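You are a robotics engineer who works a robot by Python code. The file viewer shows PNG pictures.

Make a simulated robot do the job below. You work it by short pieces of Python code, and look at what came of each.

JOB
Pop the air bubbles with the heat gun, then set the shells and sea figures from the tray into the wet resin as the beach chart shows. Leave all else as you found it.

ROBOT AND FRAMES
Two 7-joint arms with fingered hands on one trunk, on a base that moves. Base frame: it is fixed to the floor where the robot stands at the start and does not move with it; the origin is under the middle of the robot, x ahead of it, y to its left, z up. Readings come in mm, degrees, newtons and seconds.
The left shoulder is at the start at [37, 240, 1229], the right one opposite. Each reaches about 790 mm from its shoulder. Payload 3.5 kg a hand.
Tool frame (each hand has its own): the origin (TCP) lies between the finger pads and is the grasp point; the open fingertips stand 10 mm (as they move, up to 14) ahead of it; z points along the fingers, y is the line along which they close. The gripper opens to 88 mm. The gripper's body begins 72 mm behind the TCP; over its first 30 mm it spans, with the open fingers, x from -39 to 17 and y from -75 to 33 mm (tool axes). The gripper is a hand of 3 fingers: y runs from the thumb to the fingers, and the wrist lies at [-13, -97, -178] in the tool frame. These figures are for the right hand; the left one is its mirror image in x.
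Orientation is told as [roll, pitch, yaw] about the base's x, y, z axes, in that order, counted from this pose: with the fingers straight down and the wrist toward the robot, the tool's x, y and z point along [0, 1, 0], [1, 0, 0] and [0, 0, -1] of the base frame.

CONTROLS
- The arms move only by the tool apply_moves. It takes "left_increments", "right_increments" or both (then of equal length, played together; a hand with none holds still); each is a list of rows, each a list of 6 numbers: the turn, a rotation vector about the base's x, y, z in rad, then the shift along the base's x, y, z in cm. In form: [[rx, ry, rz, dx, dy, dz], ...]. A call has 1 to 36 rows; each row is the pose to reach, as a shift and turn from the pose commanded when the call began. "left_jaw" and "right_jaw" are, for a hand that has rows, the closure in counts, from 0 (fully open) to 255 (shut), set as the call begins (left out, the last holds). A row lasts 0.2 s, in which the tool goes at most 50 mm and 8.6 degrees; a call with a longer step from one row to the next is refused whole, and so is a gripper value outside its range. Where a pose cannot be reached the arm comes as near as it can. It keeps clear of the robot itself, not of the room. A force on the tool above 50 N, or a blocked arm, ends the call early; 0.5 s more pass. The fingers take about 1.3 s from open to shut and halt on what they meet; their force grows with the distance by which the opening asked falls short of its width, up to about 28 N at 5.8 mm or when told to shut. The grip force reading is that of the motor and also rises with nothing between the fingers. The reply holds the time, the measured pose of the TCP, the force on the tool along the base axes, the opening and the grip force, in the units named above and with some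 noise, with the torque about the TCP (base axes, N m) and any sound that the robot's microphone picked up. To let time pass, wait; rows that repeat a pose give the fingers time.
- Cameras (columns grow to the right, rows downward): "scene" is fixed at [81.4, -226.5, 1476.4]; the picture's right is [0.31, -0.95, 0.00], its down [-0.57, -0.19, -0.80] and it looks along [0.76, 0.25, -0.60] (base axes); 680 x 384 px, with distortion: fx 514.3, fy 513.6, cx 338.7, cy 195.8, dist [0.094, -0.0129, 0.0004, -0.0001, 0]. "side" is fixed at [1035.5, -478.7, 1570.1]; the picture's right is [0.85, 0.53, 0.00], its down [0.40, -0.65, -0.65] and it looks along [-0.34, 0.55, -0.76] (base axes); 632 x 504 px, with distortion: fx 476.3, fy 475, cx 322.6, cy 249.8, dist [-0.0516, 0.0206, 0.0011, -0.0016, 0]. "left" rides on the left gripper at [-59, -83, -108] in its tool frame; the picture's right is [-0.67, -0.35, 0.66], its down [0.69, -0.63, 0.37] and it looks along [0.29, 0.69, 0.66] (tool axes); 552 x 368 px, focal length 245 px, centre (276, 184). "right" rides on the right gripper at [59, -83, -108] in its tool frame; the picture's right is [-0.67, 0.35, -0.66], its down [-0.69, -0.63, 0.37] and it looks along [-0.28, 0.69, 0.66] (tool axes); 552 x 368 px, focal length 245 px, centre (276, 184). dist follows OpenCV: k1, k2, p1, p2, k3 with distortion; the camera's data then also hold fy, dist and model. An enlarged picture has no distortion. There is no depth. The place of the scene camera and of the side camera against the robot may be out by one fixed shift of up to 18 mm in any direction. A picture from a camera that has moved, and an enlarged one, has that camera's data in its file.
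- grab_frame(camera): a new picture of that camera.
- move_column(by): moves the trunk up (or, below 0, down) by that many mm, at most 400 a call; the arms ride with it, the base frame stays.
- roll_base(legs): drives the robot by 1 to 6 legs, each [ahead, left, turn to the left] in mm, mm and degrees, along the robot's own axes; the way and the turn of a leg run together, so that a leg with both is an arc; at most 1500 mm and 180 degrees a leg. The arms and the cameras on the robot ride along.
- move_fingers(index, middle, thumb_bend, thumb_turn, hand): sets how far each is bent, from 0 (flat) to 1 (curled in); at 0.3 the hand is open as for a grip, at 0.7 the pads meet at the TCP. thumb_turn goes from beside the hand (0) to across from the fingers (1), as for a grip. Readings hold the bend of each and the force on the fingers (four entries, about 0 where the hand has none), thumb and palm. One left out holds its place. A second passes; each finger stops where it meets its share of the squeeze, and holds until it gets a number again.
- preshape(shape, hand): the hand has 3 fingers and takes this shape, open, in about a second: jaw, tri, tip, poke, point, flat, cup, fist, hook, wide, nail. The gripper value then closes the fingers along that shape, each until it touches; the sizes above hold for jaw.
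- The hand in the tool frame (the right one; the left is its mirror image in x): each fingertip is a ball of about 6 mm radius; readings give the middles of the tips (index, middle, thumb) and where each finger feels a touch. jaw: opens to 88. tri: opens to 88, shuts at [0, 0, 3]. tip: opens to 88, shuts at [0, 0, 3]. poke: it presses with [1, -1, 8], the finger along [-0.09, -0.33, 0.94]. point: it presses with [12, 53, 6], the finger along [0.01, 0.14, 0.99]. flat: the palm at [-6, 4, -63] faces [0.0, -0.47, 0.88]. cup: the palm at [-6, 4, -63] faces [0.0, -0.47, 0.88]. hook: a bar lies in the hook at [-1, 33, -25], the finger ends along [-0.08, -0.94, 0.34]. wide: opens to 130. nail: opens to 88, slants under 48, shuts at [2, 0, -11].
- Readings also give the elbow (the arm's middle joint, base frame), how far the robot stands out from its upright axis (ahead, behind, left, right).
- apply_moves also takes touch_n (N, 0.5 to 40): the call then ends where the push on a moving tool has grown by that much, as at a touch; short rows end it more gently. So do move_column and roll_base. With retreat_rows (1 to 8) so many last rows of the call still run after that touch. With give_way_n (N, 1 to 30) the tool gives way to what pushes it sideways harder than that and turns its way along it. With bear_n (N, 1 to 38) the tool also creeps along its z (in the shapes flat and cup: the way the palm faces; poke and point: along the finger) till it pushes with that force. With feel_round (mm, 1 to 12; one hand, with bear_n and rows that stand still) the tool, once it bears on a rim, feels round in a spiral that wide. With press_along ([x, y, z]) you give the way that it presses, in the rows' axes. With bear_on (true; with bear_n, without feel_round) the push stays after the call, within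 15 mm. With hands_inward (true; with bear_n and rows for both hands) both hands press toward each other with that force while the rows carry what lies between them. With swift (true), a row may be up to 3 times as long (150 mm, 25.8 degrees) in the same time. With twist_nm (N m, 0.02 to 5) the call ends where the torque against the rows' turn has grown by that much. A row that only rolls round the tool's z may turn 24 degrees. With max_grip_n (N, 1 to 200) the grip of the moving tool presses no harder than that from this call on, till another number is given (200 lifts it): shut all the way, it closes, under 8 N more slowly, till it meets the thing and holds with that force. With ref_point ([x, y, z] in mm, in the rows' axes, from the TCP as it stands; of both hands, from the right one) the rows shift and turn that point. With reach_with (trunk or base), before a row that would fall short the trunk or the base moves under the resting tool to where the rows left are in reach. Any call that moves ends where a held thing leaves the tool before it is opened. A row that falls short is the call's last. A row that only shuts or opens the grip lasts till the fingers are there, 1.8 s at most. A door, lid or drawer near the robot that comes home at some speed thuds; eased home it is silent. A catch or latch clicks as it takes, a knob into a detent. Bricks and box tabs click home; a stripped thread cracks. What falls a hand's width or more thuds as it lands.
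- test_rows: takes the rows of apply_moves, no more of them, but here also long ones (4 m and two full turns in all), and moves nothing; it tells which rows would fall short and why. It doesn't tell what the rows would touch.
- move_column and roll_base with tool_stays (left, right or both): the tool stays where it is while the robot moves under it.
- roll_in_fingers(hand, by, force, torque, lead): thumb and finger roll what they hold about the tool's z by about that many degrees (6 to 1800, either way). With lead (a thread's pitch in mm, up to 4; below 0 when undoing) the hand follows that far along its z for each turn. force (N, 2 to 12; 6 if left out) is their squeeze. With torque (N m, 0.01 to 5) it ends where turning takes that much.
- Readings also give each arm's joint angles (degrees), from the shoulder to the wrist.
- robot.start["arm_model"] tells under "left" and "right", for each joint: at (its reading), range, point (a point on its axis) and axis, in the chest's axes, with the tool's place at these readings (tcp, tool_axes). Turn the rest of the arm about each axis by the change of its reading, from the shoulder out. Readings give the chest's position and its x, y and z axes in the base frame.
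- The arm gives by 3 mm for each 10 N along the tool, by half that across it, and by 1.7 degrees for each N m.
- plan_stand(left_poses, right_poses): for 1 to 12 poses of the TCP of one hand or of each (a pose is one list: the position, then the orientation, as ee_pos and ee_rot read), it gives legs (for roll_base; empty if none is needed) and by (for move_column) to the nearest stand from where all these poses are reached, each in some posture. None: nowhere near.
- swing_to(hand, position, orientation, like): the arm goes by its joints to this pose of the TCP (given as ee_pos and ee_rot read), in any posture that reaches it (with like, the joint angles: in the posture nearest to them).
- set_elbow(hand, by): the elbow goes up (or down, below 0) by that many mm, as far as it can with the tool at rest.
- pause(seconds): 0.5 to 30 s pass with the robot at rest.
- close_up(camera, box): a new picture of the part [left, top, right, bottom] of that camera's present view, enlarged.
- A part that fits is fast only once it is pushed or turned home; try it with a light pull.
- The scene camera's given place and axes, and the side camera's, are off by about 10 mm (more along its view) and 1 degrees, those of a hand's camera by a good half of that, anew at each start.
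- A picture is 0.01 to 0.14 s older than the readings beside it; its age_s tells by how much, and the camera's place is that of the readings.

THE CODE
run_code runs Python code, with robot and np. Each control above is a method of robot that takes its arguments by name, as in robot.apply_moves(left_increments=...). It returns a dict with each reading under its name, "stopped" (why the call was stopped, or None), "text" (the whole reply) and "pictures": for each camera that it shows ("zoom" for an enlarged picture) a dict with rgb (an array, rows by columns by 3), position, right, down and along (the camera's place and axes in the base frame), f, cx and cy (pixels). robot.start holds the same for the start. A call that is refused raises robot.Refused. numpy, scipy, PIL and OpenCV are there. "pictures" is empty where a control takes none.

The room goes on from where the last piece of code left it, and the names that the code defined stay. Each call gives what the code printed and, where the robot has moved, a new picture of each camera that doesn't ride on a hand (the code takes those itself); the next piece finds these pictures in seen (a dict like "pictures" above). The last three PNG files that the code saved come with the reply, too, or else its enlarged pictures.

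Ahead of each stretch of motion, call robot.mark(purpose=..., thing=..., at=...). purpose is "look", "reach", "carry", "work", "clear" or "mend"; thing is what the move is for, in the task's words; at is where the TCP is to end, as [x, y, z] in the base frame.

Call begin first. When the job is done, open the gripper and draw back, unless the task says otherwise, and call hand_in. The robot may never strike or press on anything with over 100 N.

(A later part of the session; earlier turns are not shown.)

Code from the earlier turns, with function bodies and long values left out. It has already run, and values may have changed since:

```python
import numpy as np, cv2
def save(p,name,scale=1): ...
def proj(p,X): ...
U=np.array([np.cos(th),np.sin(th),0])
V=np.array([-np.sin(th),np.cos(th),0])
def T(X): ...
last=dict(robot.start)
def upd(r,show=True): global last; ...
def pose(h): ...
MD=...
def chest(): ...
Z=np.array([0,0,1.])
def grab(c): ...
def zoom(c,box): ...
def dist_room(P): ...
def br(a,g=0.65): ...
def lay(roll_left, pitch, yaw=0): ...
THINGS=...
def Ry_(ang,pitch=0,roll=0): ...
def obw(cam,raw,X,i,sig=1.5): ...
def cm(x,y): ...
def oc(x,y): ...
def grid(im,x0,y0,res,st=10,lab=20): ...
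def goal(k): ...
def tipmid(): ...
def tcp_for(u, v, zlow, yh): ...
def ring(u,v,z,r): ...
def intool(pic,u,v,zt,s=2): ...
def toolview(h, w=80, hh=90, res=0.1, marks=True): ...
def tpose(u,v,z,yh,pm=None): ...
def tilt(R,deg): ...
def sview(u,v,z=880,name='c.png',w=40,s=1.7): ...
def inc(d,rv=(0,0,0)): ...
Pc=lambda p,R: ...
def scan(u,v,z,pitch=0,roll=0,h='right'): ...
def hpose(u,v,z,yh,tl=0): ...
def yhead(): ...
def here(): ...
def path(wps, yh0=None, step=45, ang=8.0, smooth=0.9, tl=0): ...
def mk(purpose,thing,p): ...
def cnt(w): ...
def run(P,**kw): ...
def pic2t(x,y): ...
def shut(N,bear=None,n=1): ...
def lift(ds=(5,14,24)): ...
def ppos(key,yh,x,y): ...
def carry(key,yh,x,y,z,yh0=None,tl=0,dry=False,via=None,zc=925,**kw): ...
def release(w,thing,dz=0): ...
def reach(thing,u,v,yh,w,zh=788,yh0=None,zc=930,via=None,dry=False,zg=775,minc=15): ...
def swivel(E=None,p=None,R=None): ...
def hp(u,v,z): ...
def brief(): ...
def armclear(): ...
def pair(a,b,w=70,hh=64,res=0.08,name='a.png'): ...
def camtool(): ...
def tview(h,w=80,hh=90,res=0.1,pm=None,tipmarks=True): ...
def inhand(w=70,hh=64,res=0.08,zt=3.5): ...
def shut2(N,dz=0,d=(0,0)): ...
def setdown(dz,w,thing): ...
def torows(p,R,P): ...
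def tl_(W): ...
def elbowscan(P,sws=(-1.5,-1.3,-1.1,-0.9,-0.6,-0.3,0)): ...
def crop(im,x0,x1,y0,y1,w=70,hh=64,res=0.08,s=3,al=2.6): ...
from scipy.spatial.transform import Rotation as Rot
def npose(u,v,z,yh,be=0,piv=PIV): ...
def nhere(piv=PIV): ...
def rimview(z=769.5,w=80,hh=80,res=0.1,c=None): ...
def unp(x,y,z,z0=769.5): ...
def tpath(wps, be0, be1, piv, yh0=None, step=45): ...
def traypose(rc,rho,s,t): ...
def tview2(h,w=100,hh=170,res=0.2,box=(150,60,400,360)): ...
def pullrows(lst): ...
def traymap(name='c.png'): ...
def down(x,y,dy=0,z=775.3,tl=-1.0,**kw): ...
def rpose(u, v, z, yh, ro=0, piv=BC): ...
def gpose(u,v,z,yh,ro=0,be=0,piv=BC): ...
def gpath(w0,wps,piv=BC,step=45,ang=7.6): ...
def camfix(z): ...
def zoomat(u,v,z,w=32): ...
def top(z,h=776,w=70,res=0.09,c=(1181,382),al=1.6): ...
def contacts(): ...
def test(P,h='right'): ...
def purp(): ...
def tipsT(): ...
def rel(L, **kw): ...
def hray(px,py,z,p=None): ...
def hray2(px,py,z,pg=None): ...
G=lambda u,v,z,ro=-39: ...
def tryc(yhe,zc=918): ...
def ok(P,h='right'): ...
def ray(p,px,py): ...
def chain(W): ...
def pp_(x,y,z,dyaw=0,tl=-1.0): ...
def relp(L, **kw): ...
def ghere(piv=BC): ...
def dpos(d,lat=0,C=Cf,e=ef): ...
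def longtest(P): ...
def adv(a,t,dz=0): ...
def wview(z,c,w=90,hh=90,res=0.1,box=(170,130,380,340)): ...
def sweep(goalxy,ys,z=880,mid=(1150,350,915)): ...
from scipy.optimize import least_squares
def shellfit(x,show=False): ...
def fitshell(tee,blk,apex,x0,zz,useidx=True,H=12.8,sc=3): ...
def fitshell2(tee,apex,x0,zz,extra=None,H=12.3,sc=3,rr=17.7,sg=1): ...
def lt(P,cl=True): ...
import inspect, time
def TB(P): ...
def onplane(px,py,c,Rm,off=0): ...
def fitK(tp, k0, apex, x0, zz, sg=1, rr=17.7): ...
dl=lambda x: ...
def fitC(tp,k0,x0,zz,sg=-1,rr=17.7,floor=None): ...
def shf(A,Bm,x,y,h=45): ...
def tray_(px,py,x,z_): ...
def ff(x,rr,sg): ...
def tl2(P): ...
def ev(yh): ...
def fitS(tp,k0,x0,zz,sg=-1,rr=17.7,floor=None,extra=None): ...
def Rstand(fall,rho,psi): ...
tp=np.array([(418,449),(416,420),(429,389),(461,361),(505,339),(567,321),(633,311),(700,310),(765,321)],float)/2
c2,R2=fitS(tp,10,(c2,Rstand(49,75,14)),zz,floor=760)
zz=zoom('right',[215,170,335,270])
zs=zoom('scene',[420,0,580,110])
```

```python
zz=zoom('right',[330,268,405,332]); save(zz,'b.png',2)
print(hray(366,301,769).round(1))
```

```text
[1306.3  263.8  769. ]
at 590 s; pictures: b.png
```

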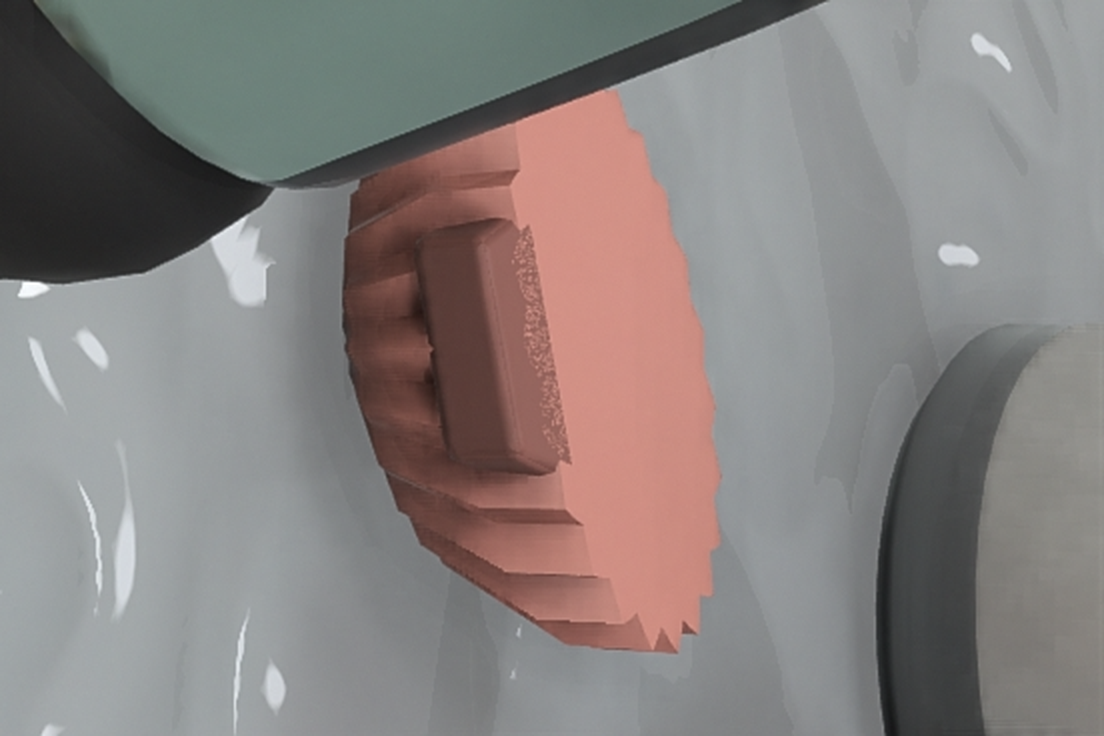

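```python
import math
def sim2(pathf,T_,block,mu=0.5,close=None,dt=2e-4,show=False):
    # a: toward the fingers (hinge side +), z up; body coords (a,z) with the base at z=0 and the dome below
    ts=np.linspace(0,1,7)
    dome=[(11-28.7*t,-12.3*(1-t*t)) for t in ts[::-1]]+[(11+6.7*t,-12.3*(1-t*t)) for t in ts[1:]]
    blk=[(20.5,-4.3),(20.5,0)]
    hull=[p for p in dome if p[0]<13.4]+blk if block else dome
    fing=[(-16.2,0),(-8,-5),(12,-8.5)]+([(20.5,-4.3),(20.5,0)] if block else [(15,-4),(16.2,0)])
    com=(2.5,-4.1); sh=lambda L:[(x-com[0],z-com[1]) for x,z in L]
    hull=sh(hull); fing=sh(fing)
    th=math.radians(-14); c,s=math.cos(th),math.sin(th)   # th>0: hinge goes down
    z=-min(-x*s+y*c for x,y in hull); a=2.5*c+(-4.1)*s; va=vz=w=0; I=60.; K=3e5; out=[]; cl=0; anch={}
    def closest(poly,px,py):
        best=(1e9,0,0)
        for i in range(len(poly)):
            x0,y0=poly[i]; x1,y1=poly[(i+1)%len(poly)]; dx,dy=x1-x0,y1-y0; t=min(1,max(0,((px-x0)*dx+(py-y0)*dy)/(dx*dx+dy*dy))); qx,qy=x0+t*dx,y0+t*dy; d=math.hypot(px-qx,py-qy)
            if d<best[0]: best=(d,qx,qy)
        return best
    prev=None; Nf=0
    for k in range(int(T_/dt)):
        t=k*dt; fa,fz,ta,tz=pathf(t)
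        if close is not None and t>close: cl+=dt*14*max(-1,min(1,(1.2e5-Nf)/4e4))
        B_=((fa-cl,fz,fing),(ta+cl,tz,hull)); c,s=math.cos(th),math.sin(th); Fa=0;Fz=-9810;M=0; Ns=[0,0]
        C_=[]
        for x,y in hull:
            ra,rz=x*c+y*s,-x*s+y*c
            if z+rz<0: C_.append((ra,rz,0,1,-(z+rz),0,0,-1))
        for j,(ba,bz,poly) in enumerate(B_):
            da,dz=ba-a,bz-z; d,qx,qy=closest(poly,da*c-dz*s,da*s+dz*c)
            if d<6.2:
                ra,rz=qx*c+qy*s,-qx*s+qy*c; pv=((ba-prev[j][0])/dt,(bz-prev[j][1])/dt) if prev else (0,0)
                C_.append((ra,rz,(ra-da)/d,(rz-dz)/d,6.2-d,pv[0],pv[1],j))
        for ra,rz,na,nz,pen,pa,pz,j in C_:
            ua,uz=va+w*rz-pa,vz-w*ra-pz; N=max(0,K*pen-300*(ua*na+uz*nz)); vt=ua*nz-uz*na
            ft=-max(-mu*N,min(mu*N,vt*700+0*N)); ft=-max(-mu*N,min(mu*N,vt*900)) if N<2e4 else -max(-mu*N,min(mu*N,vt*900))
            f_a,f_z=N*na+ft*nz,N*nz-ft*na; Fa+=f_a;Fz+=f_z;M+=f_a*rz-f_z*ra
            if j>=0: Ns[j]=N
        Nf=min(Ns); prev=B_
        va+=Fa*dt; vz+=Fz*dt; w+=M/I*dt-w*2*dt; a+=va*dt; z+=vz*dt; th+=w*dt
        if k%int(0.2/dt)==0 or k==int(T_/dt)-1:
            da,dz=B_[0][0]-a,B_[0][1]-z
            out.append((round(t,1),round(math.degrees(th)),round(da*c-dz*s+2.5,1),round(a,1),round(Nf/1e5,1)))
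    return out
def mkp(R_,gap,da=0,dz=0,tz=0):
    R_=np.array(R_,float); tt=np.arange(len(R_))*0.2
    def f(t):
        a=np.interp(t,tt,R_[:,0])+da; z=np.interp(t,tt,R_[:,1])+dz; return a,z,a-gap,z+tz
    return f
RA=[(10,21),(11,18.8),(16,18.2),(21,16.8),(25,14.5),(28,12),(30,9.5),(30,9.5)]
for blk in (0,1):
    t0=time.time(); print(blk,sim2(mkp(RA,52),3.0,blk,close=1.4),round(time.time()-t0,1))
```

```text
0 [(0.0, -14, np.float64(12.3), 3.4, 0.0), (0.2, -11, np.float64(12.0), np.float64(3.7), 0.0), (0.4, 2, np.float64(12.0), np.float64(6.2), 0.0), (0.6, 24, np.float64(10.9), np.float64(9.1), 0.0), (0.8, 34, np.float64(13.2), np.float64(10.3), 0.0), (1.0, 34, np.float64(17.3), np.float64(10.0), 0.0), (1.2, -25, np.float64(28.6), np.float64(2.3), 0.0), (1.4, -19, np.float64(28.8), np.float64(3.1), 0.0), (1.6, -20, np.float64(26.1), np.float64(3.1), 0.0), (1.8, -24, np.float64(22.7), np.float64(3.5), 0.0), (2.0, -27, np.float64(18.8), np.float64(4.5), 0.0), (2.2, -38, np.float64(15.1), np.float64(3.6), np.float64(1.0)), (2.4, -50, np.float64(6.4), np.float64(7.0), np.float64(0.3)), (2.6, -65, np.float64(-1.4), np.float64(8.2), np.float64(0.5)), (2.8, -99, np.float64(-10.1), np.float64(4.0), np.float64(1.1)), (3.0, -106, np.float64(-15.4), np.float64(2.7), np.float64(1.0))] 2.7
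1 [(0.0, -14, np.float64(12.3), 3.4, 0.0), (0.2, -11, np.float64(12.0), np.float64(3.7), 0.0), (0.4, 2, np.float64(12.0), np.float64(6.2), 0.0), (0.6, 24, np.float64(10.9), np.float64(9.1), 0.0), (0.8, 34, np.float64(13.2), np.float64(10.3), 0.0), (1.0, 35, np.float64(16.9), np.float64(10.3), 0.0), (1.2, 42, np.float64(18.0), np.float64(11.6), 0.0), (1.4, 42, np.float64(18.2), np.float64(11.4), 0.0), (1.6, 42, np.float64(17.8), np.float64(9.0), 0.0), (1.8, 42, np.float64(17.8), np.float64(6.2), 0.0), (2.0, 42, np.float64(17.8), np.float64(3.4), 0.0), (2.2, 47, np.float64(16.8), np.float64(1.7), np.float64(0.3)), (2.4, 74, np.float64(13.4), np.float64(3.8), np.float64(1.0)), (2.6, 87, np.float64(11.5), np.float64(5.6), np.float64(1.2)), (2.8, 87, np.float64(11.4), np.float64(5.7), np.float64(1.2)), (3.0, 87, np.float64(11.4), np.float64(5.7), np.float64(1.2))] 2.6
at 590 s; pictures: none, as the robot has not moved
```

```python
ts=np.linspace(0,1,7); dome=np.array([(11-28.7*t,-12.3*(1-t*t)) for t in ts[::-1]]+[(11+6.7*t,-12.3*(1-t*t)) for t in ts[1:]])
def rollto(tau):
    Rr=lambda th: np.array([[np.cos(th),np.sin(th)],[-np.sin(th),np.cos(th)]])
    th=np.radians(-14); o=np.array([0,-(dome@Rr(th).T)[:,1].min()])
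    for t in np.radians(np.arange(-14,tau,0.25)):
        Wd=dome@Rr(t).T+o; i=Wd[:,1].argmin(); th=t+np.radians(0.25); o=Wd[i]-Rr(th)@dome[i]; o[1]-=(dome@Rr(th).T+o)[:,1].min()
    return o,Rr(th)
for tau,sc in ((-14,13.5),(-7,13.8),(0,14),(12,14),(24,13.8),(36,13.6),(45,13.6),(55,13.5),(65,13.5)):
    o,Rr=rollto(tau); print(tau,(o+Rr@[sc,6.2]).round(1),'fan edge',(o+Rr@[-17.7,0]).round(1))
```

```text
-14 [11.6 19.5] fan edge [-17.2   6. ]
-7 [14.2 18.9] fan edge [-16.3   9. ]
0 [16.7 18.5] fan edge [-15.   12.3]
12 [20.5 17.5] fan edge [-11.8  18. ]
24 [23.8 15.9] fan edge [-7.5 23.1]
36 [26.8 13.8] fan edge [-2.2 27.2]
45 [28.8 11.9] fan edge [ 2.3 29.6]
55 [30.6  9.6] fan edge [ 7.6 31.6]
65 [32.1  7.3] fan edge [13.3 32.9]
at 590 s; pictures: none, as the robot has not moved
```

```python
RB=[(11.4,21),(11.8,19.4),(16.7,18.4),(21,17.3),(24.5,15.4),(27,13.2),(28.3,11.3),(28.6,10.2),(28.6,10.2)]
for gap in (52,):
  for blk in (0,1):
    for da,dz in ((0,0),(1.5,0),(-1.5,0),(0,1),(0,-1)):
        o=sim2(mkp(RB,gap,da,dz),3.2,blk,close=1.5,dt=2.5e-4); print(blk,da,dz,[(x[1],float(x[2])) for x in o[3::2]])
```

```text
0 0 0 [(14, 13.2), (45, 11.6), (57, 12.2), (46, 15.4), (47, 15.3), (76, 8.5), (78, 8.4)]
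0 1.5 0 [(11, 15.4), (36, 14.7), (52, 13.5), (48, 14.9), (48, 15.0), (76, 8.5), (78, 8.4)]
0 -1.5 0 [(17, 11.4), (44, 11.9), (51, 13.8), (47, 15.0), (47, 15.0), (76, 8.5), (78, 8.4)]
0 0 1 [(-5, 19.3), (-20, 27.4), (-19, 27.9), (-19, 23.9), (-26, 19.8), (-35, 17.5), (-35, 17.5)]
0 0 -1 [(29, 11.4), (33, 17.4), (-26, 32.9), (-29, 25.8), (-34, 16.6), (-60, 0.5), (-106, -14.8)]
1 0 0 [(14, 13.2), (41, 12.9), (42, 16.7), (42, 16.8), (42, 16.8), (82, 11.5), (87, 10.7)]
1 1.5 0 [(11, 15.4), (36, 14.7), (42, 16.7), (42, 16.8), (42, 16.8), (82, 11.5), (87, 10.7)]
1 -1.5 0 [(17, 11.4), (38, 13.9), (42, 16.7), (42, 16.8), (42, 16.8), (82, 11.5), (87, 10.7)]
1 0 1 [(1, 17.2), (30, 14.9), (42, 15.3), (42, 15.3), (42, 15.3), (76, 11.3), (87, 9.7)]
1 0 -1 [(29, 11.4), (34, 16.9), (43, 18.2), (42, 18.3), (42, 18.3), (85, 12.1), (90, 11.2)]
at 590 s; pictures: none, as the robot has not moved
```

```python
pg=grab('right')
pts=np.array([hray(x/2,y/2,760,pg)[:2] for x,y in [(806,598),(795,620),(793,650),(800,685),(813,715),(828,734)]]); print(pts.round(1))
s=least_squares(lambda x:np.hypot(*(pts-x[:2]).T)-x[2],[1348,195,24]); print(s.x)
def sray(px,py,z,p):
    d=np.array(p['along'])+np.array(p['right'])*(px-p['cx'])/p['f']+np.array(p['down'])*(py-p['cy'])/p['f']; o=np.array(p['position']); return T(o+d*(z-o[2])/d[2])
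for z_ in (835,842,848): print(z_,[sray(x/1.7,y/1.7,z_,zs).round(0) for x,y in ((682,340),(722,340),(762,340))])
print([sray(x/1.7,y/1.7,760,zs).round(0) for x,y in ((695,499),(745,487))])
for nm,(x,y),z_ in (('blk1',(528,226),772.5),('blk2',(570,463),772.5),('side',(680,653),769.5),('fan',(700,320),765.5)): print(nm,hray(x/2,y/2,z_,zz).round(1))
```

```text
[[1359.3  214.3]
 [1344.1  216.9]
 [1332.6  212.6]
 [1324.9  202.5]
 [1322.3  189.7]
 [1324.2  177.3]]
[1348.39  190.15   26.86]
835 [array([1347.,  214.,  835.]), array([1357.,  196.,  835.]), array([1367.,  178.,  835.])]
842 [array([1330.,  211.,  842.]), array([1339.,  193.,  842.]), array([1349.,  175.,  842.])]
848 [array([1314.,  209.,  848.]), array([1324.,  191.,  848.]), array([1334.,  173.,  848.])]
[array([1328.,  187.,  760.]), array([1355.,  168.,  760.])]
blk1 [1309.2  273.1  772.5]
blk2 [1301.4  262.5  772.5]
side [1304.1  244.5  769.5]
fan [1327.3  248.4  765.5]
at 590 s; pictures: none, as the robot has not moved
```

```python
THINGS[0]=('navy',1348.4,190.2,28,840)
FP=np.array([-2.1,20.5,3.5])   # middle of the two finger balls at opening 30
cS=np.array([1314.5,259.2]); yk=145; eK=ev(yk); BE=15
q=cS+11.4*eK
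c0,be0,ro0=ghere(FP)
P=gpath((*c0,16,0,be0),[(1292,345,800,24,0,7),(1296,305,825,90,0,12),(*(q+8*eK),808,yk-3,0,BE),(*q,790,yk,0,BE)],piv=FP,ang=8.3)+[gpose(*q,785.5,yk,0,BE,FP)]
print(len(P)); lt(P); elbowscan(P)
def jarclear(P):
    pts=[((0,-22,2),7),((0,-30,-15),9),((0,-33,-30),11),((0,-35,-45),13),((-3,-35,-62),17),((-8,-45,-85),28),((59,-83,-108),20)]
    m=(1e9,)
    for i,(p,R) in enumerate(P):
        for x,r_ in pts:
            t=T(p+R@np.array(x)); h=np.hypot(t[0]-1348.4,t[1]-190.2)
            d=min(np.hypot(max(h-27,0),max(t[2]-818,0)),np.hypot(max(h-20,0),max(t[2]-840,0)))-r_
            if d<m[0]: m=(round(d),i,x)
    return m
print(jarclear(P),jarclear([gpose(*(cS+a*eK),760+z,yk,0,BE,FP) for a,z in RB]))
```

```text
18
every row is in reach
right {'wrist': (82, 'sprayh3', 17), 'flange': (47, 'navy', 17), 'cam': (65, 'navy', 17), 'knuckles': (20, 'navy', 17), 'forearm(low elbow)': (18, 'canvas', 0), 'elbow(low)': (21, 'canvas', 16)}
{-86: (13, 'sprayh1', 17), -74: (7, 'sprayh1', 17), -63: (12, 'sprayh1', 16), -52: (26, 'sprayh1', 16), -34: (49, 'sprayh1', 16), -17: (66, 'canvas', 0), 0: (35, 'canvas', 0)}
(13, 17, (0, -30, -15)) (13, 0, (0, -30, -15))
at 590 s; pictures: scene, side
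```

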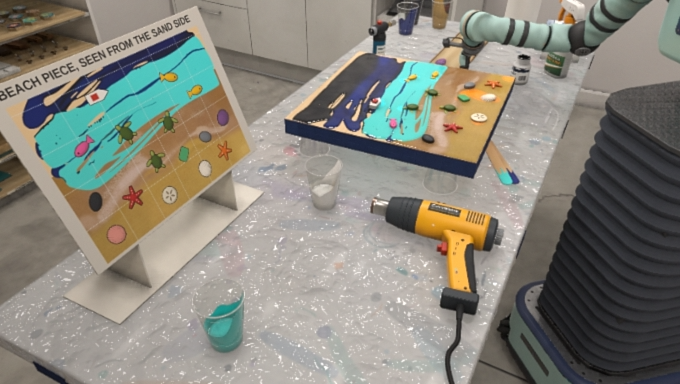

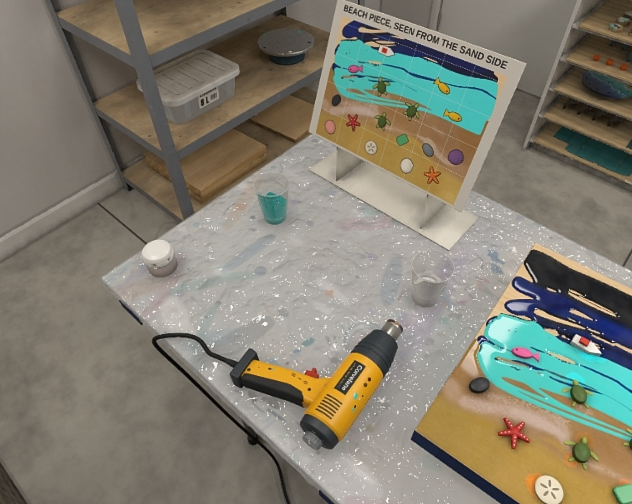

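```python
def elbowscan2(P,dS=(0,0,0),sws=(-1.5,-1.3,-1.1,-0.9,-0.6,-0.3)):
    ch=chest(); S=ch[0]+ch[1]@MD['right']['P'][1]+dS[0]*U+dS[1]*V+dS[2]*Z; out={}; Ls=[]
    for sw in sws:
        m=(1e9,'')
        for i,(p,R) in enumerate(P):
            W=p+R@np.array([-13,-97,-178]); d=W-S; L=np.linalg.norm(d); Ls.append(L); e=d/L; a=(302.5**2-287.4**2+L*L)/(2*L); rr=np.sqrt(max(302.5**2-a*a,0)); dn=-Z+e*e[2]; dn/=np.linalg.norm(dn); sd=np.cross(e,dn)
            E=S+e*a+rr*(dn*np.cos(sw)+sd*np.sin(sw))
            for k,v in dist_room(np.linspace(E,W,12)).items():
                c=min(v.min()-46,v[0]-58)
                if c<m[0]: m=(round(c),k,i)
        out[round(np.degrees(sw))]=m
    print(dS,out,round(min(Ls)),round(max(Ls)))
for dS in ((0,0,80),(0,0,130),(-100,0,0)): elbowscan2(P[6:],dS)
```

```text
(0, 0, 80) {-86: (35, 'sprayh1', 11), -74: (31, 'sprayh1', 11), -63: (32, 'sprayh1', 11), -52: (39, 'sprayh1', 10), -34: (58, 'sprayh1', 11), -17: (77, 'sprayh1', 11)} 401 457
(0, 0, 130) {-86: (50, 'sprayh1', 11), -74: (46, 'sprayh1', 11), -63: (47, 'sprayh1', 11), -52: (52, 'sprayh1', 11), -34: (65, 'sprayh1', 11), -17: (80, 'sprayh1', 10)} 433 487
(-100, 0, 0) {-86: (52, 'sprayh1', 11), -74: (52, 'sprayh1', 11), -63: (57, 'sprayh1', 11), -52: (64, 'sprayh1', 10), -34: (79, 'sprayh1', 10), -17: (86, 'navy', 11)} 410 477
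at 590 s; pictures: none, as the robot has not moved
```

```python
mk('mend','pink shell',P[-1][0])
r=upd(robot.move_column(by=80)); brief()
c0,be0,ro0=ghere(FP)
P=gpath((*c0,yhead(),0,be0),[(1296,305,838,90,0,12),(*(q+8*eK),808,yk-3,0,BE),(*q,790,yk,0,BE)],piv=FP,ang=8.3)+[gpose(*q,785.5,yk,0,BE,FP)]
print(len(P),jarclear(P)); elbowscan(P)
r=run(P,right_jaw=cnt(30),max_grip_n=20); print(tipsT(),ghere(FP),armclear())
save(wview(770,(1312,262),w=90,hh=80,res=0.1),'a.png')
zz=zoom('right',[215,170,335,290]); save(zz,'b.png',2)
```

```text
t 591.7 stopped None
at [1268.1  351.2  851.5] 16.2 {'wrist_force': [-0.3, -0.2, 0.1], 'width': 6.3, 'grasp_force': 0.0, 'finger forces': [0.0, 0.0, 0.0, 0.1, 0.0, 0.1], 'fingertips': [[4.4, -1.2, 2.0], [-8.6, 9.7, 2.4], [1.0, -22.2, 2.8]], 'touch': [[3.3, -3.1, 3.1], None, [1.1, -6.9, 1.1]]}
  elbow (5, array([1148.,   44.,  978.]), 449)
18 (13, 17, (0, -30, -15))
{-86: (34, 'sprayh1', 17), -74: (28, 'sprayh1', 17), -63: (28, 'sprayh1', 17), -52: (34, 'sprayh1', 17), -34: (52, 'sprayh1', 16), -17: (72, 'sprayh1', 17), 0: (87, 'sprayh2', 17)}
t 595.6 stopped None
at [1318.8  250.8  796. ] 144.8 {'wrist_force': [-0.2, -0.1, 0.0], 'width': 27.0, 'grasp_force': 0.1, 'finger forces': [0.0, 0.0, 0.0, 0.1, 0.0, 0.0], 'fingertips': [[4.9, 20.7, 4.4], [-8.7, 21.3, 2.4], [1.0, -22.2, 2.8]], 'touch': [[3.3, -3.1, 3.1], None, [1.1, -6.9, 1.1]]}
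  elbow (-52, array([1348.,  -50., 1024.]), 460)
[array([1299.8,  260.7,  785.9]), array([1306.7,  272.4,  787.7]), array([1335.7,  240.2,  798.3])] (array([1303.81,  266.41,  786.85]), np.float64(14.600000000000001), np.float64(0.0)) {'sprayh1': 31, 'sprayh2': 47}
camera [1330.54  175.23  911.81]
at 596 s; pictures: scene, side, a.png, b.png
```

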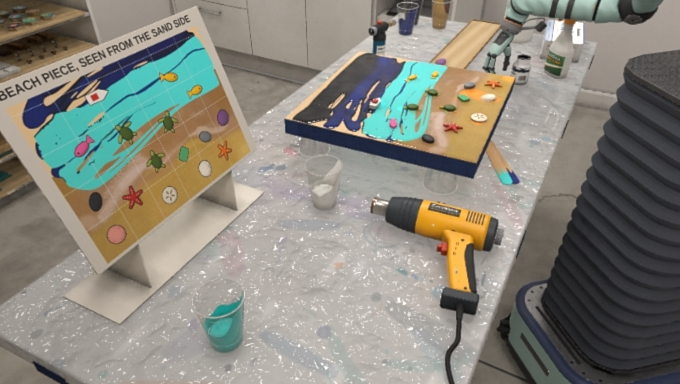

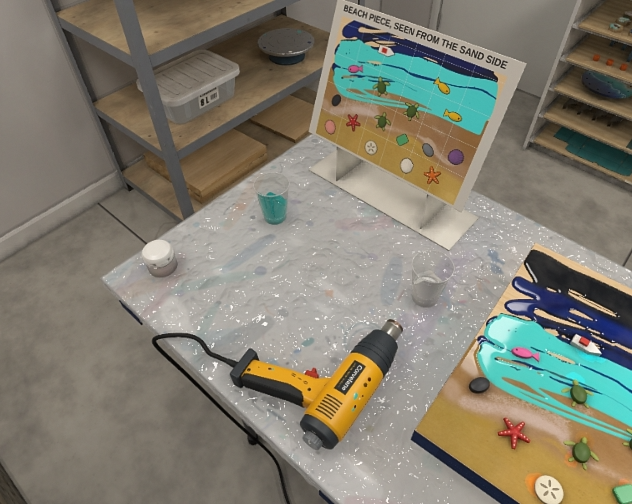

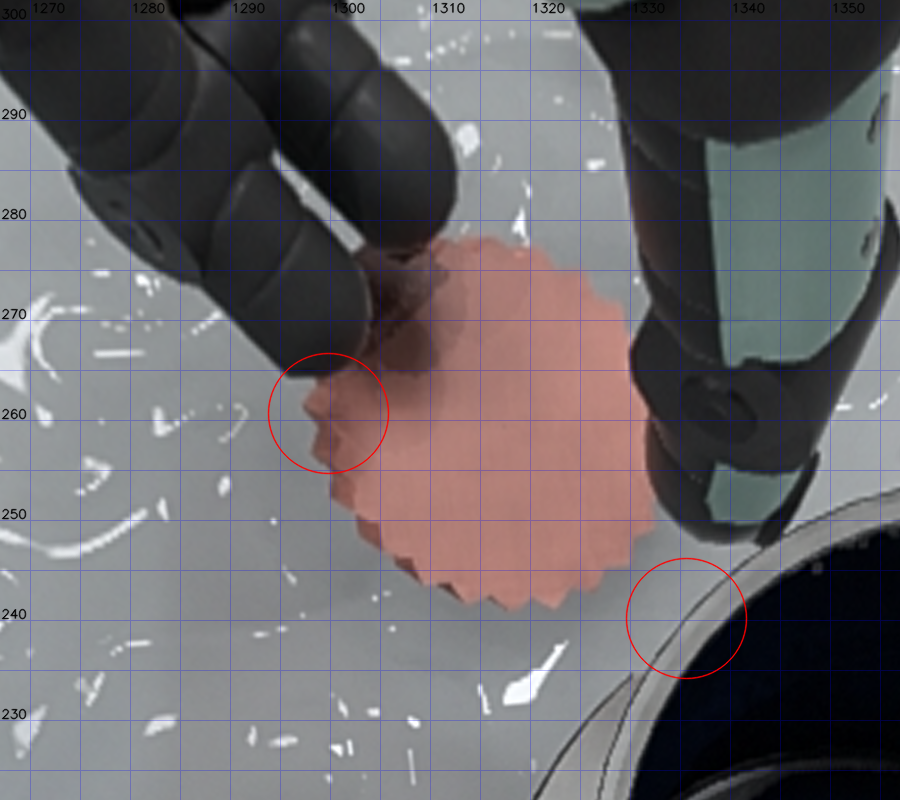

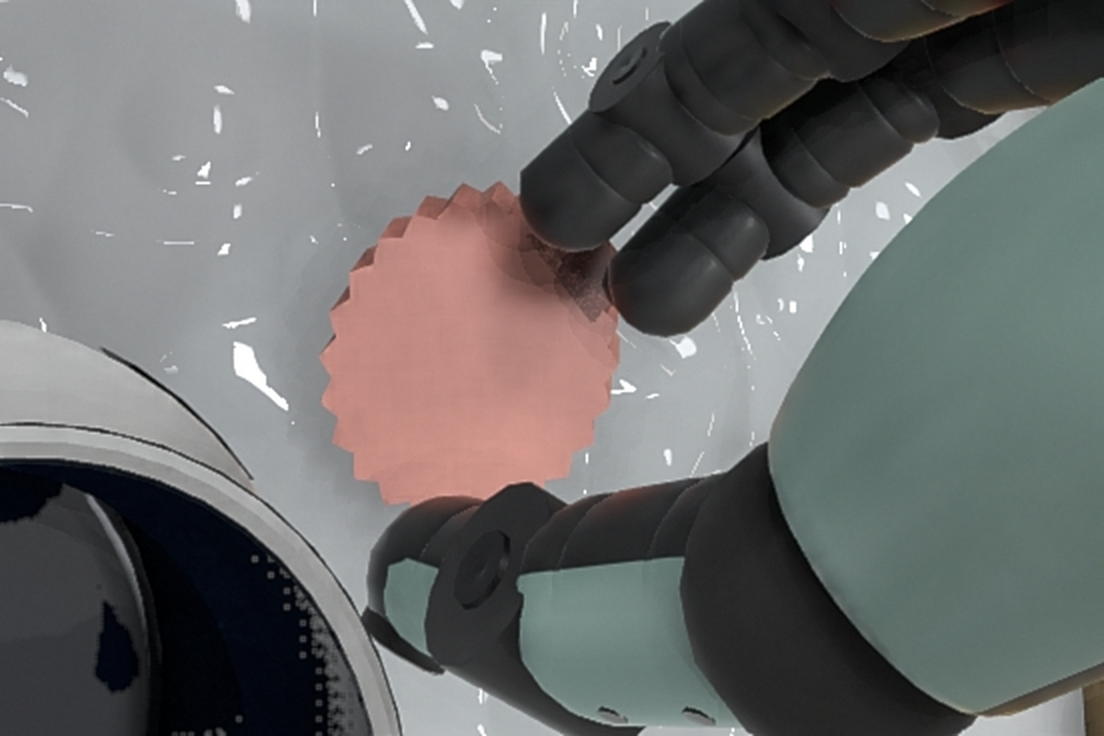

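```python
zz=zoom('right',[222,196,300,256]); save(zz,'b.png',2)
```

```text
at 596 s; pictures: b.png
```

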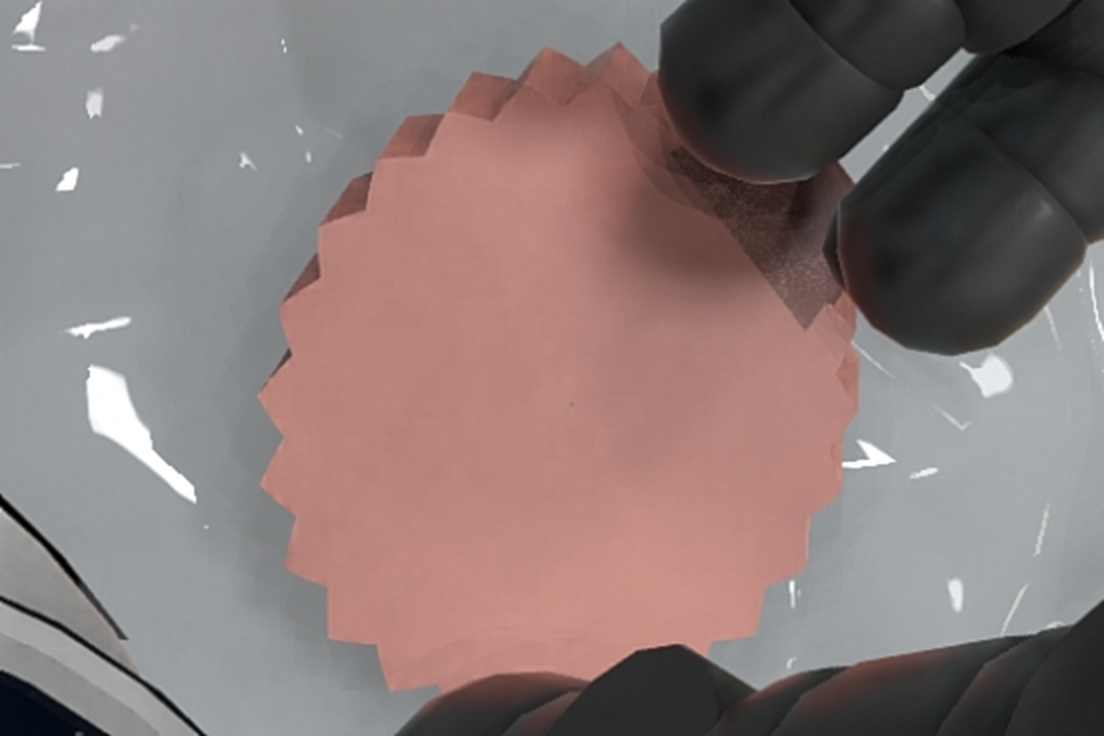

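```python
Lt=[(606,83),(523,86),(445,112),(377,160),(318,226),(279,305),(257,397),(259,484),(286,569),(328,637),(389,692)]
Rt_=[(851,342),(855,416),(842,495),(806,569),(757,636)]
def fitU(pts,angs,x0,zz,rr=17.7,extra=None):
    # upside-down or tipped shell; z of the frame points out of the base
    a=np.radians(angs); m=np.c_[rr*np.cos(a),rr*np.sin(a),0*a]; ob=np.array(pts,float)/2
    if extra: m=np.vstack([m,[e[0] for e in extra]]); ob=np.vstack([ob,np.array([e[1] for e in extra])/2])
    f=lambda x:(proj(zz,TB(x[:3]+m@Rot.from_euler('ZYX',x[3:6],degrees=True).as_matrix().T))-ob).ravel()
    s=least_squares(f,x0); print(s.x.round(2),'rms',np.sqrt((s.fun**2).mean()).round(2)); return s.x[:3],Rot.from_euler('ZYX',s.x[3:6],degrees=True).as_matrix()
for l0,r0 in ((135,150),(150,150),(150,135)):
    cK,RK=fitU(Lt+Rt_,list(-(l0-15*np.arange(11)))+list(r0-15*np.arange(5)),[1315,259,769,-36,13,0],zz)
    print('  block root',[(proj(zz,TB((cK+RK@np.array(m))[None]))[0]*2).round() for m in [(-12.9,6.65,0),(-12.9,-6.65,0)]],[((t-cK)@RK).round(1) for t in tipsT()])
```

```text
[1317.48  260.21  768.77  -43.1    13.58   -2.81] rms 1.01
  block root [array([803., 335.]), array([668., 158.])] [array([-16.9, -12.4,  13. ]), array([-20.2,   0.8,  14.7]), array([19.3, -3.9, 34.9])]
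[1319.3   258.29  771.46  -35.27    2.07    1.49] rms 7.26
  block root [array([773., 328.]), array([609., 171.])] [array([-17.8,  -8.9,  14. ]), array([-19. ,   4.7,  15.5]), array([22.8, -4.6, 27.8])]
[1317.48  260.21  768.77  -27.66   13.83    0.87] rms 1.01
  block root [array([783., 273.]), array([608., 141.])] [array([-19.5,  -7.6,  13. ]), array([-19.3,   6. ,  14.7]), array([17.6, -8.7, 34.9])]
at 596 s; pictures: none, as the robot has not moved
```

```python
FP=np.array([-1.7,20.5,3.2]); yk=140; eK=ev(139); cS=cK[:2].copy()
c0,be0,ro0=ghere(FP)
P=[gpose(*(0.5*c0[:2]+0.5*(cS+12.3*eK)),785.5,142.5,0,BE,FP)]+[gpose(*(cS+a*eK),760+z,yk,0,BE,FP) for a,z in ((12.3,23.2),(12.6,21.3),(15.3,20.1),(17.8,19.3))]
print(jarclear(P))
mk('mend','pink shell',gpose(*(cS+30*eK),770,yk,0,BE,FP)[0])
r=run(P); contacts(); c1=ghere(FP)[0]; print((c1[:2]-cS)@eK,(c1[:2]-cS)@ev(229),c1[2]-760)
zz=zoom('right',[222,190,312,262]); save(zz,'b.png',2)
zs=sview(1310,265,772,'c.png',w=26,s=1.5)
```

```text
(13, 1, (0, -30, -15))
t 596.9 stopped None
at [1318.5  255.5  788.6] 140.0 {'wrist_force': [-1.1, 0.9, 0.5], 'width': 27.0, 'grasp_force': 0.1, 'finger forces': [0.5, 0.0, 0.0, 0.0, 0.0, 0.0], 'fingertips': [[4.9, 20.7, 4.4], [-8.7, 21.3, 2.4], [1.0, -22.2, 2.8]], 'touch': [[1.2, 22.7, 9.6], None, None]}
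  elbow (-50, array([1343.,  -47., 1019.]), 464)
0 [-3.7  2.   5.2] world 1.9 3.2 -5.5
17.500662709841244 -0.4151411940005491 19.57301447311511
at 597 s; pictures: scene, side, b.png, c.png
```

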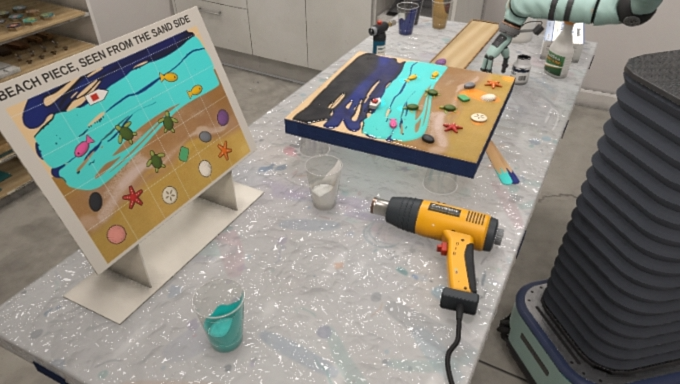

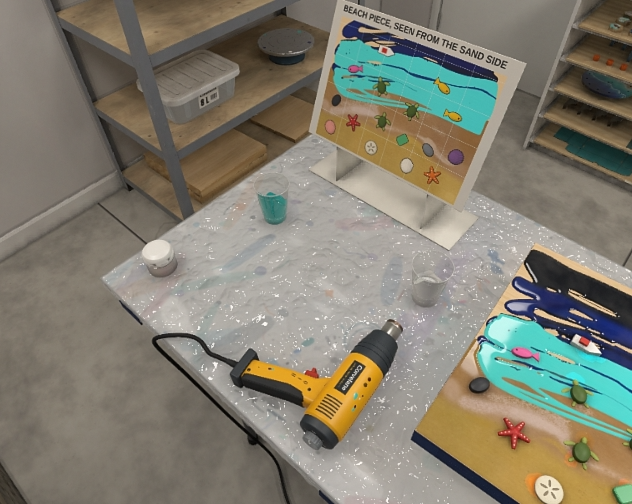

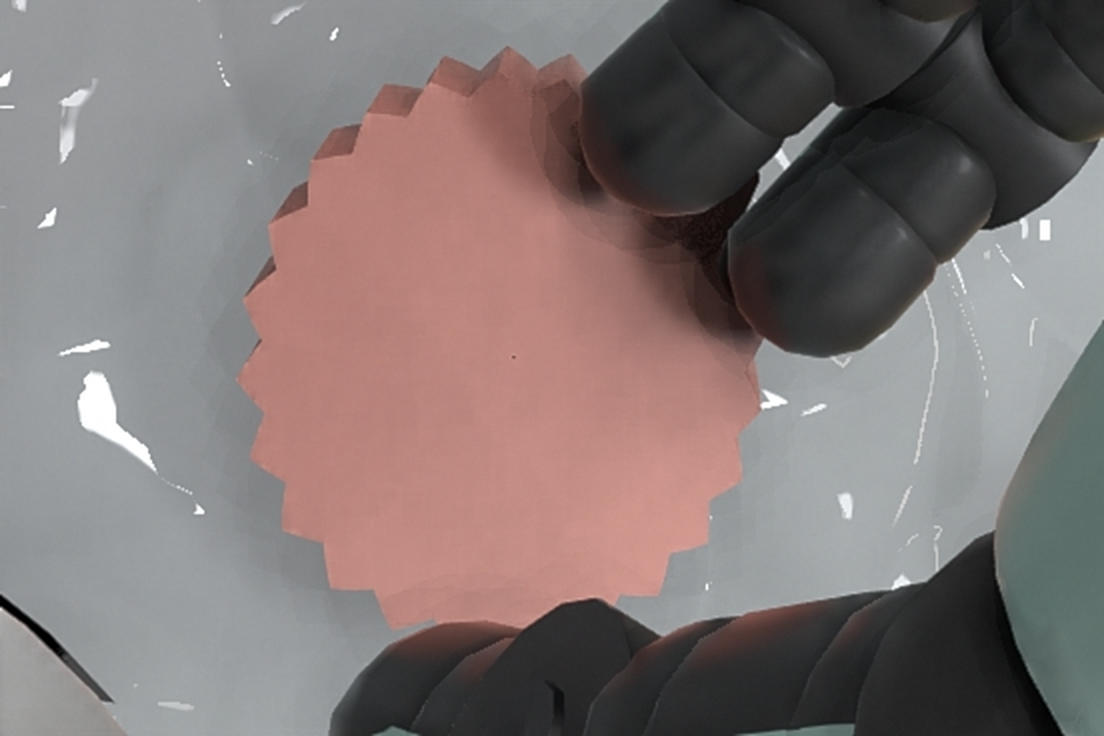

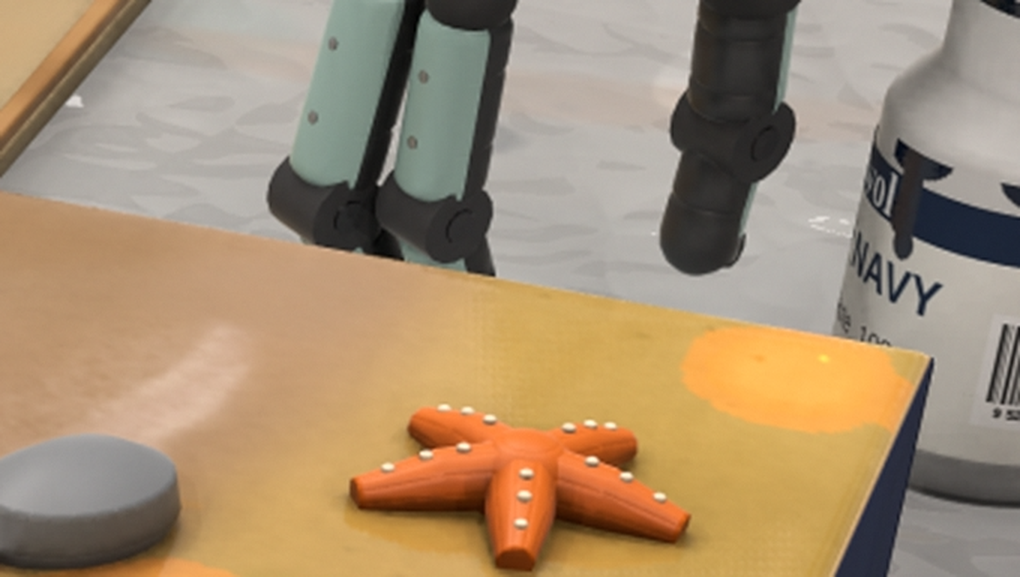

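```python
Lt=[(502,75),(427,86),(363,113),(310,160),(268,224),(243,299),(236,380),(250,458),(282,531),(331,589),(390,630)]
Rt_=[(760,410),(740,482),(708,544),(659,597)]
cK,RK=fitU(Lt+Rt_,list(-(135-15*np.arange(11)))+list(135-15*np.arange(4)),[1317,260,769,-43,5,0],zz)
def rep():
    p,R=pose('right'); print('centre a,lat,z',((cK[:2]-cS)@eK).round(1),((cK[:2]-cS)@ev(229)).round(1),(cK[2]-760).round(1),'balls',[((T(p+R@np.array(t))-cK)@RK).round(1) for t in ((5.3,20.5,3.2),(-8.6,20.5,3.2),(0.6,-22.3,2.5))],'apex z',(cK+RK@[-11,0,-12.3]).round(1))
    t=last['right_touch'][0]
    if t is not None: print('touch',((T(p+R@np.array(t))-cK)@RK).round(1))
rep()
```

```text
[1315.89  257.06  774.56  -48.18   -5.59    2.36] rms 5.54
centre a,lat,z -0.9 3.4 14.6 balls [array([-17.1,  -5.1,   6.9]), array([-19.1,   8.6,   6.6]), array([23.9,  5.7, 14.4])] apex z [1309.8  264.7  761.3]
touch [-18.8  -1.4   0.1]
at 597 s; pictures: none, as the robot has not moved
```

```python
for l0,r0 in ((135,120),(120,135),(150,105)):
    cK,RK=fitU(Lt+Rt_,list(-(l0-15*np.arange(11)))+list(r0-15*np.arange(4)),[1317,260,769,-43,5,0],zz); rep()
    print('  block root',[(proj(zz,TB((cK+RK@np.array(m))[None]))[0]*2).round() for m in [(-12.9,6.65,0),(-12.9,-6.65,0),(-20.5,0,0)]])
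```

```text
[1314.22  260.02  770.75  -41.52    6.95    3.83] rms 0.78
centre a,lat,z 2.3 2.3 10.8 balls [array([-16. ,  -4. ,   7.2]), array([-16.3,   9.9,   6.3]), array([23.3,  3. , 23.5])] apex z [1305.5  268.9  759.9]
touch [-15.7  -0.3   0.2]
  block root [array([706., 274.]), array([565., 132.]), array([704., 117.])]
[1314.22  260.02  770.75  -56.62    7.7     1.89] rms 0.78
centre a,lat,z 2.3 2.3 10.8 balls [array([-14.4,  -8. ,   7.2]), array([-18.3,   5.3,   6.3]), array([21.7,  8.9, 23.5])] apex z [1307.7  270.7  760. ]
touch [-15.1  -4.4   0.2]
  block root [array([719., 332.]), array([615., 156.]), array([753., 181.])]
[1314.22  260.02  770.75  -26.47    5.72    5.5 ] rms 0.78
centre a,lat,z 2.3 2.3 10.8 balls [array([-16.4,   0.3,   7.2]), array([-13.2,  13.8,   6.3]), array([23.3, -3.2, 23.5])] apex z [1303.9  266.5  759.7]
touch [-15.3   3.8   0.2]
  block root [array([680., 222.]), array([510., 123.]), array([643.,  69.])]
at 597 s; pictures: none, as the robot has not moved
```

```python
cK,RK=fitU(Lt+Rt_,list(-(135-15*np.arange(11)))+list(120-15*np.arange(4)),[1317,260,769,-43,5,0],zz)
o7,R7=rollto(-7); off=2.3-o7[0]; print(o7,off,o7+R7@[15.7,0])
tab=[]
for tau in (-7,0,8,16,22,30,38,45):
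    o,Rr=rollto(tau)
    if tau<=22: b=o+Rr@[14.3,0]+[-0.3,6.9]
    else: b=o+Rr@[11.8-6.2*np.radians(tau-22),6.2]
    tab.append((tau,b[0]+off,b[1])); print(tau,(b+[off,0]).round(1))
```

```text
[1314.22  260.02  770.75  -41.52    6.95    3.83] rms 0.78
[ 1.3  11.11] 0.9999973681065706 [16.88 13.02]
-7 [16.2 19.8]
0 [17.7 19.2]
8 [19.4 18.6]
16 [21.  17.8]
22 [22.1 17.2]
30 [23.9 16.3]
38 [25.5 15.6]
45 [26.7 14.9]
at 597 s; pictures: none, as the robot has not moved
```

```python
lk=ev(229)
P=[gpose(*(cS+a*eK+l*lk),760+z,yk,0,BE,FP) for a,l,z in ((16.2,1.3,19.5),(17.6,1.7,19.0),(20,1.7,18.2),(22.3,1.7,17.1),(24.8,1.7,15.9))]
r=run(P); contacts(); c1=ghere(FP)[0]; print((c1[:2]-cS)@eK,(c1[:2]-cS)@lk,c1[2]-760)
zz=zoom('right',[222,185,322,265]); save(zz,'b.png',2)
zs=sview(1310,265,772,'c.png',w=26,s=1.5)
```

```text
t 598.5 stopped None
at [1312.2  260.9  786. ] 140.0 {'wrist_force': [-0.6, 1.3, 2.3], 'width': 27.9, 'grasp_force': 0.0, 'finger forces': [1.4, 2.0, 0.1, 0.0, 0.0, 0.1], 'fingertips': [[5.8, 21.3, 3.4], [-10.2, 19.5, 2.8], [1.0, -22.2, 2.8]], 'touch': [[6.3, 21.5, 9.5], [-6.2, 18.9, 10.9], None]}
  elbow (-49, array([1339.,  -44., 1016.]), 467)
0 [0.5 0.2 6.1] world 0.7 -1.3 -5.9
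25.823810435648376 -0.3398352260211635 17.00324693127334
at 599 s; pictures: scene, side, b.png, c.png
```

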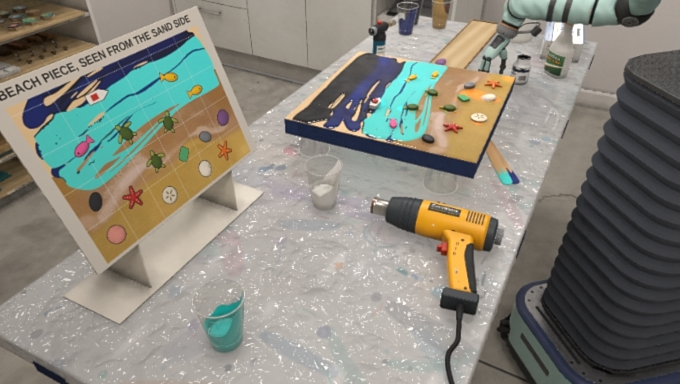

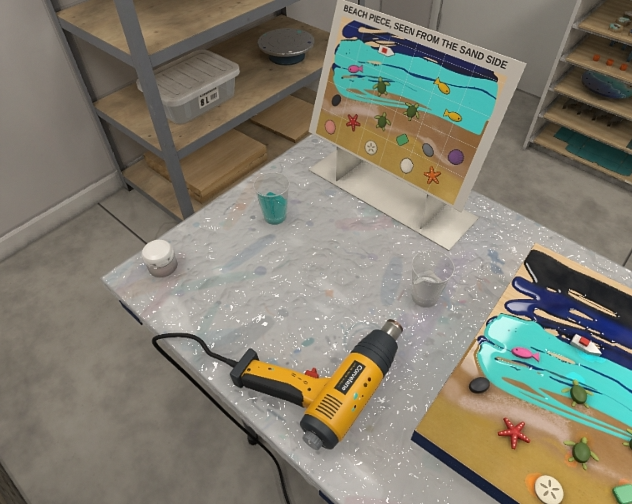

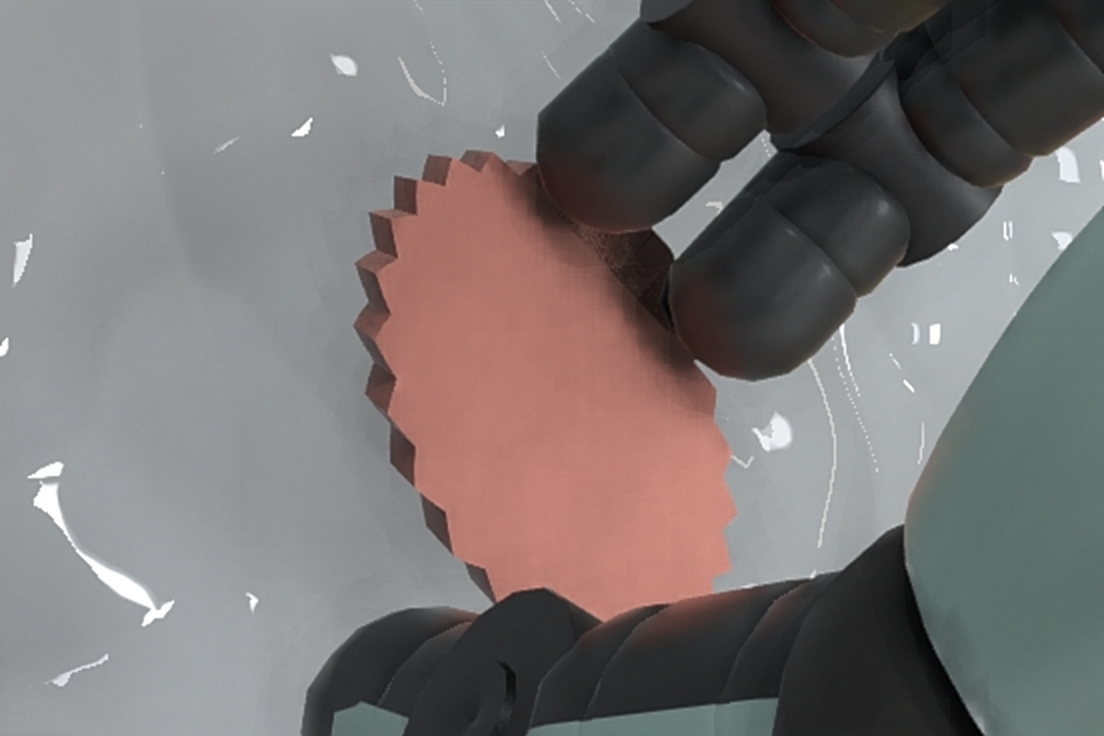

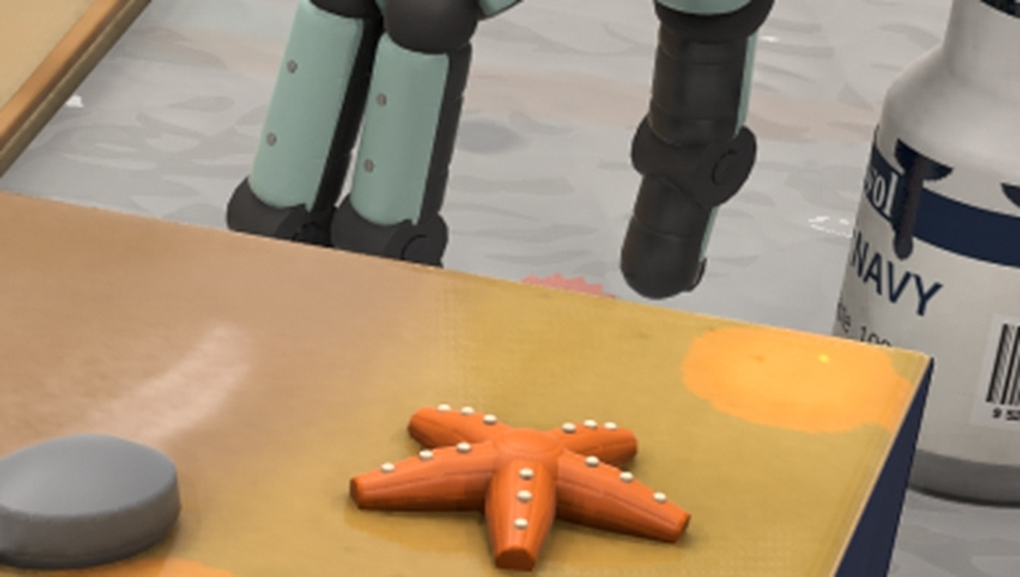

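```python
zz=zoom('right',[232,197,300,257]); im=zz['rgb'].astype('f4'); im=np.clip((im-40)*1.7,0,255).astype('u1'); save({'rgb':im},'b.png',2)
```

```text
at 599 s; pictures: b.png
```

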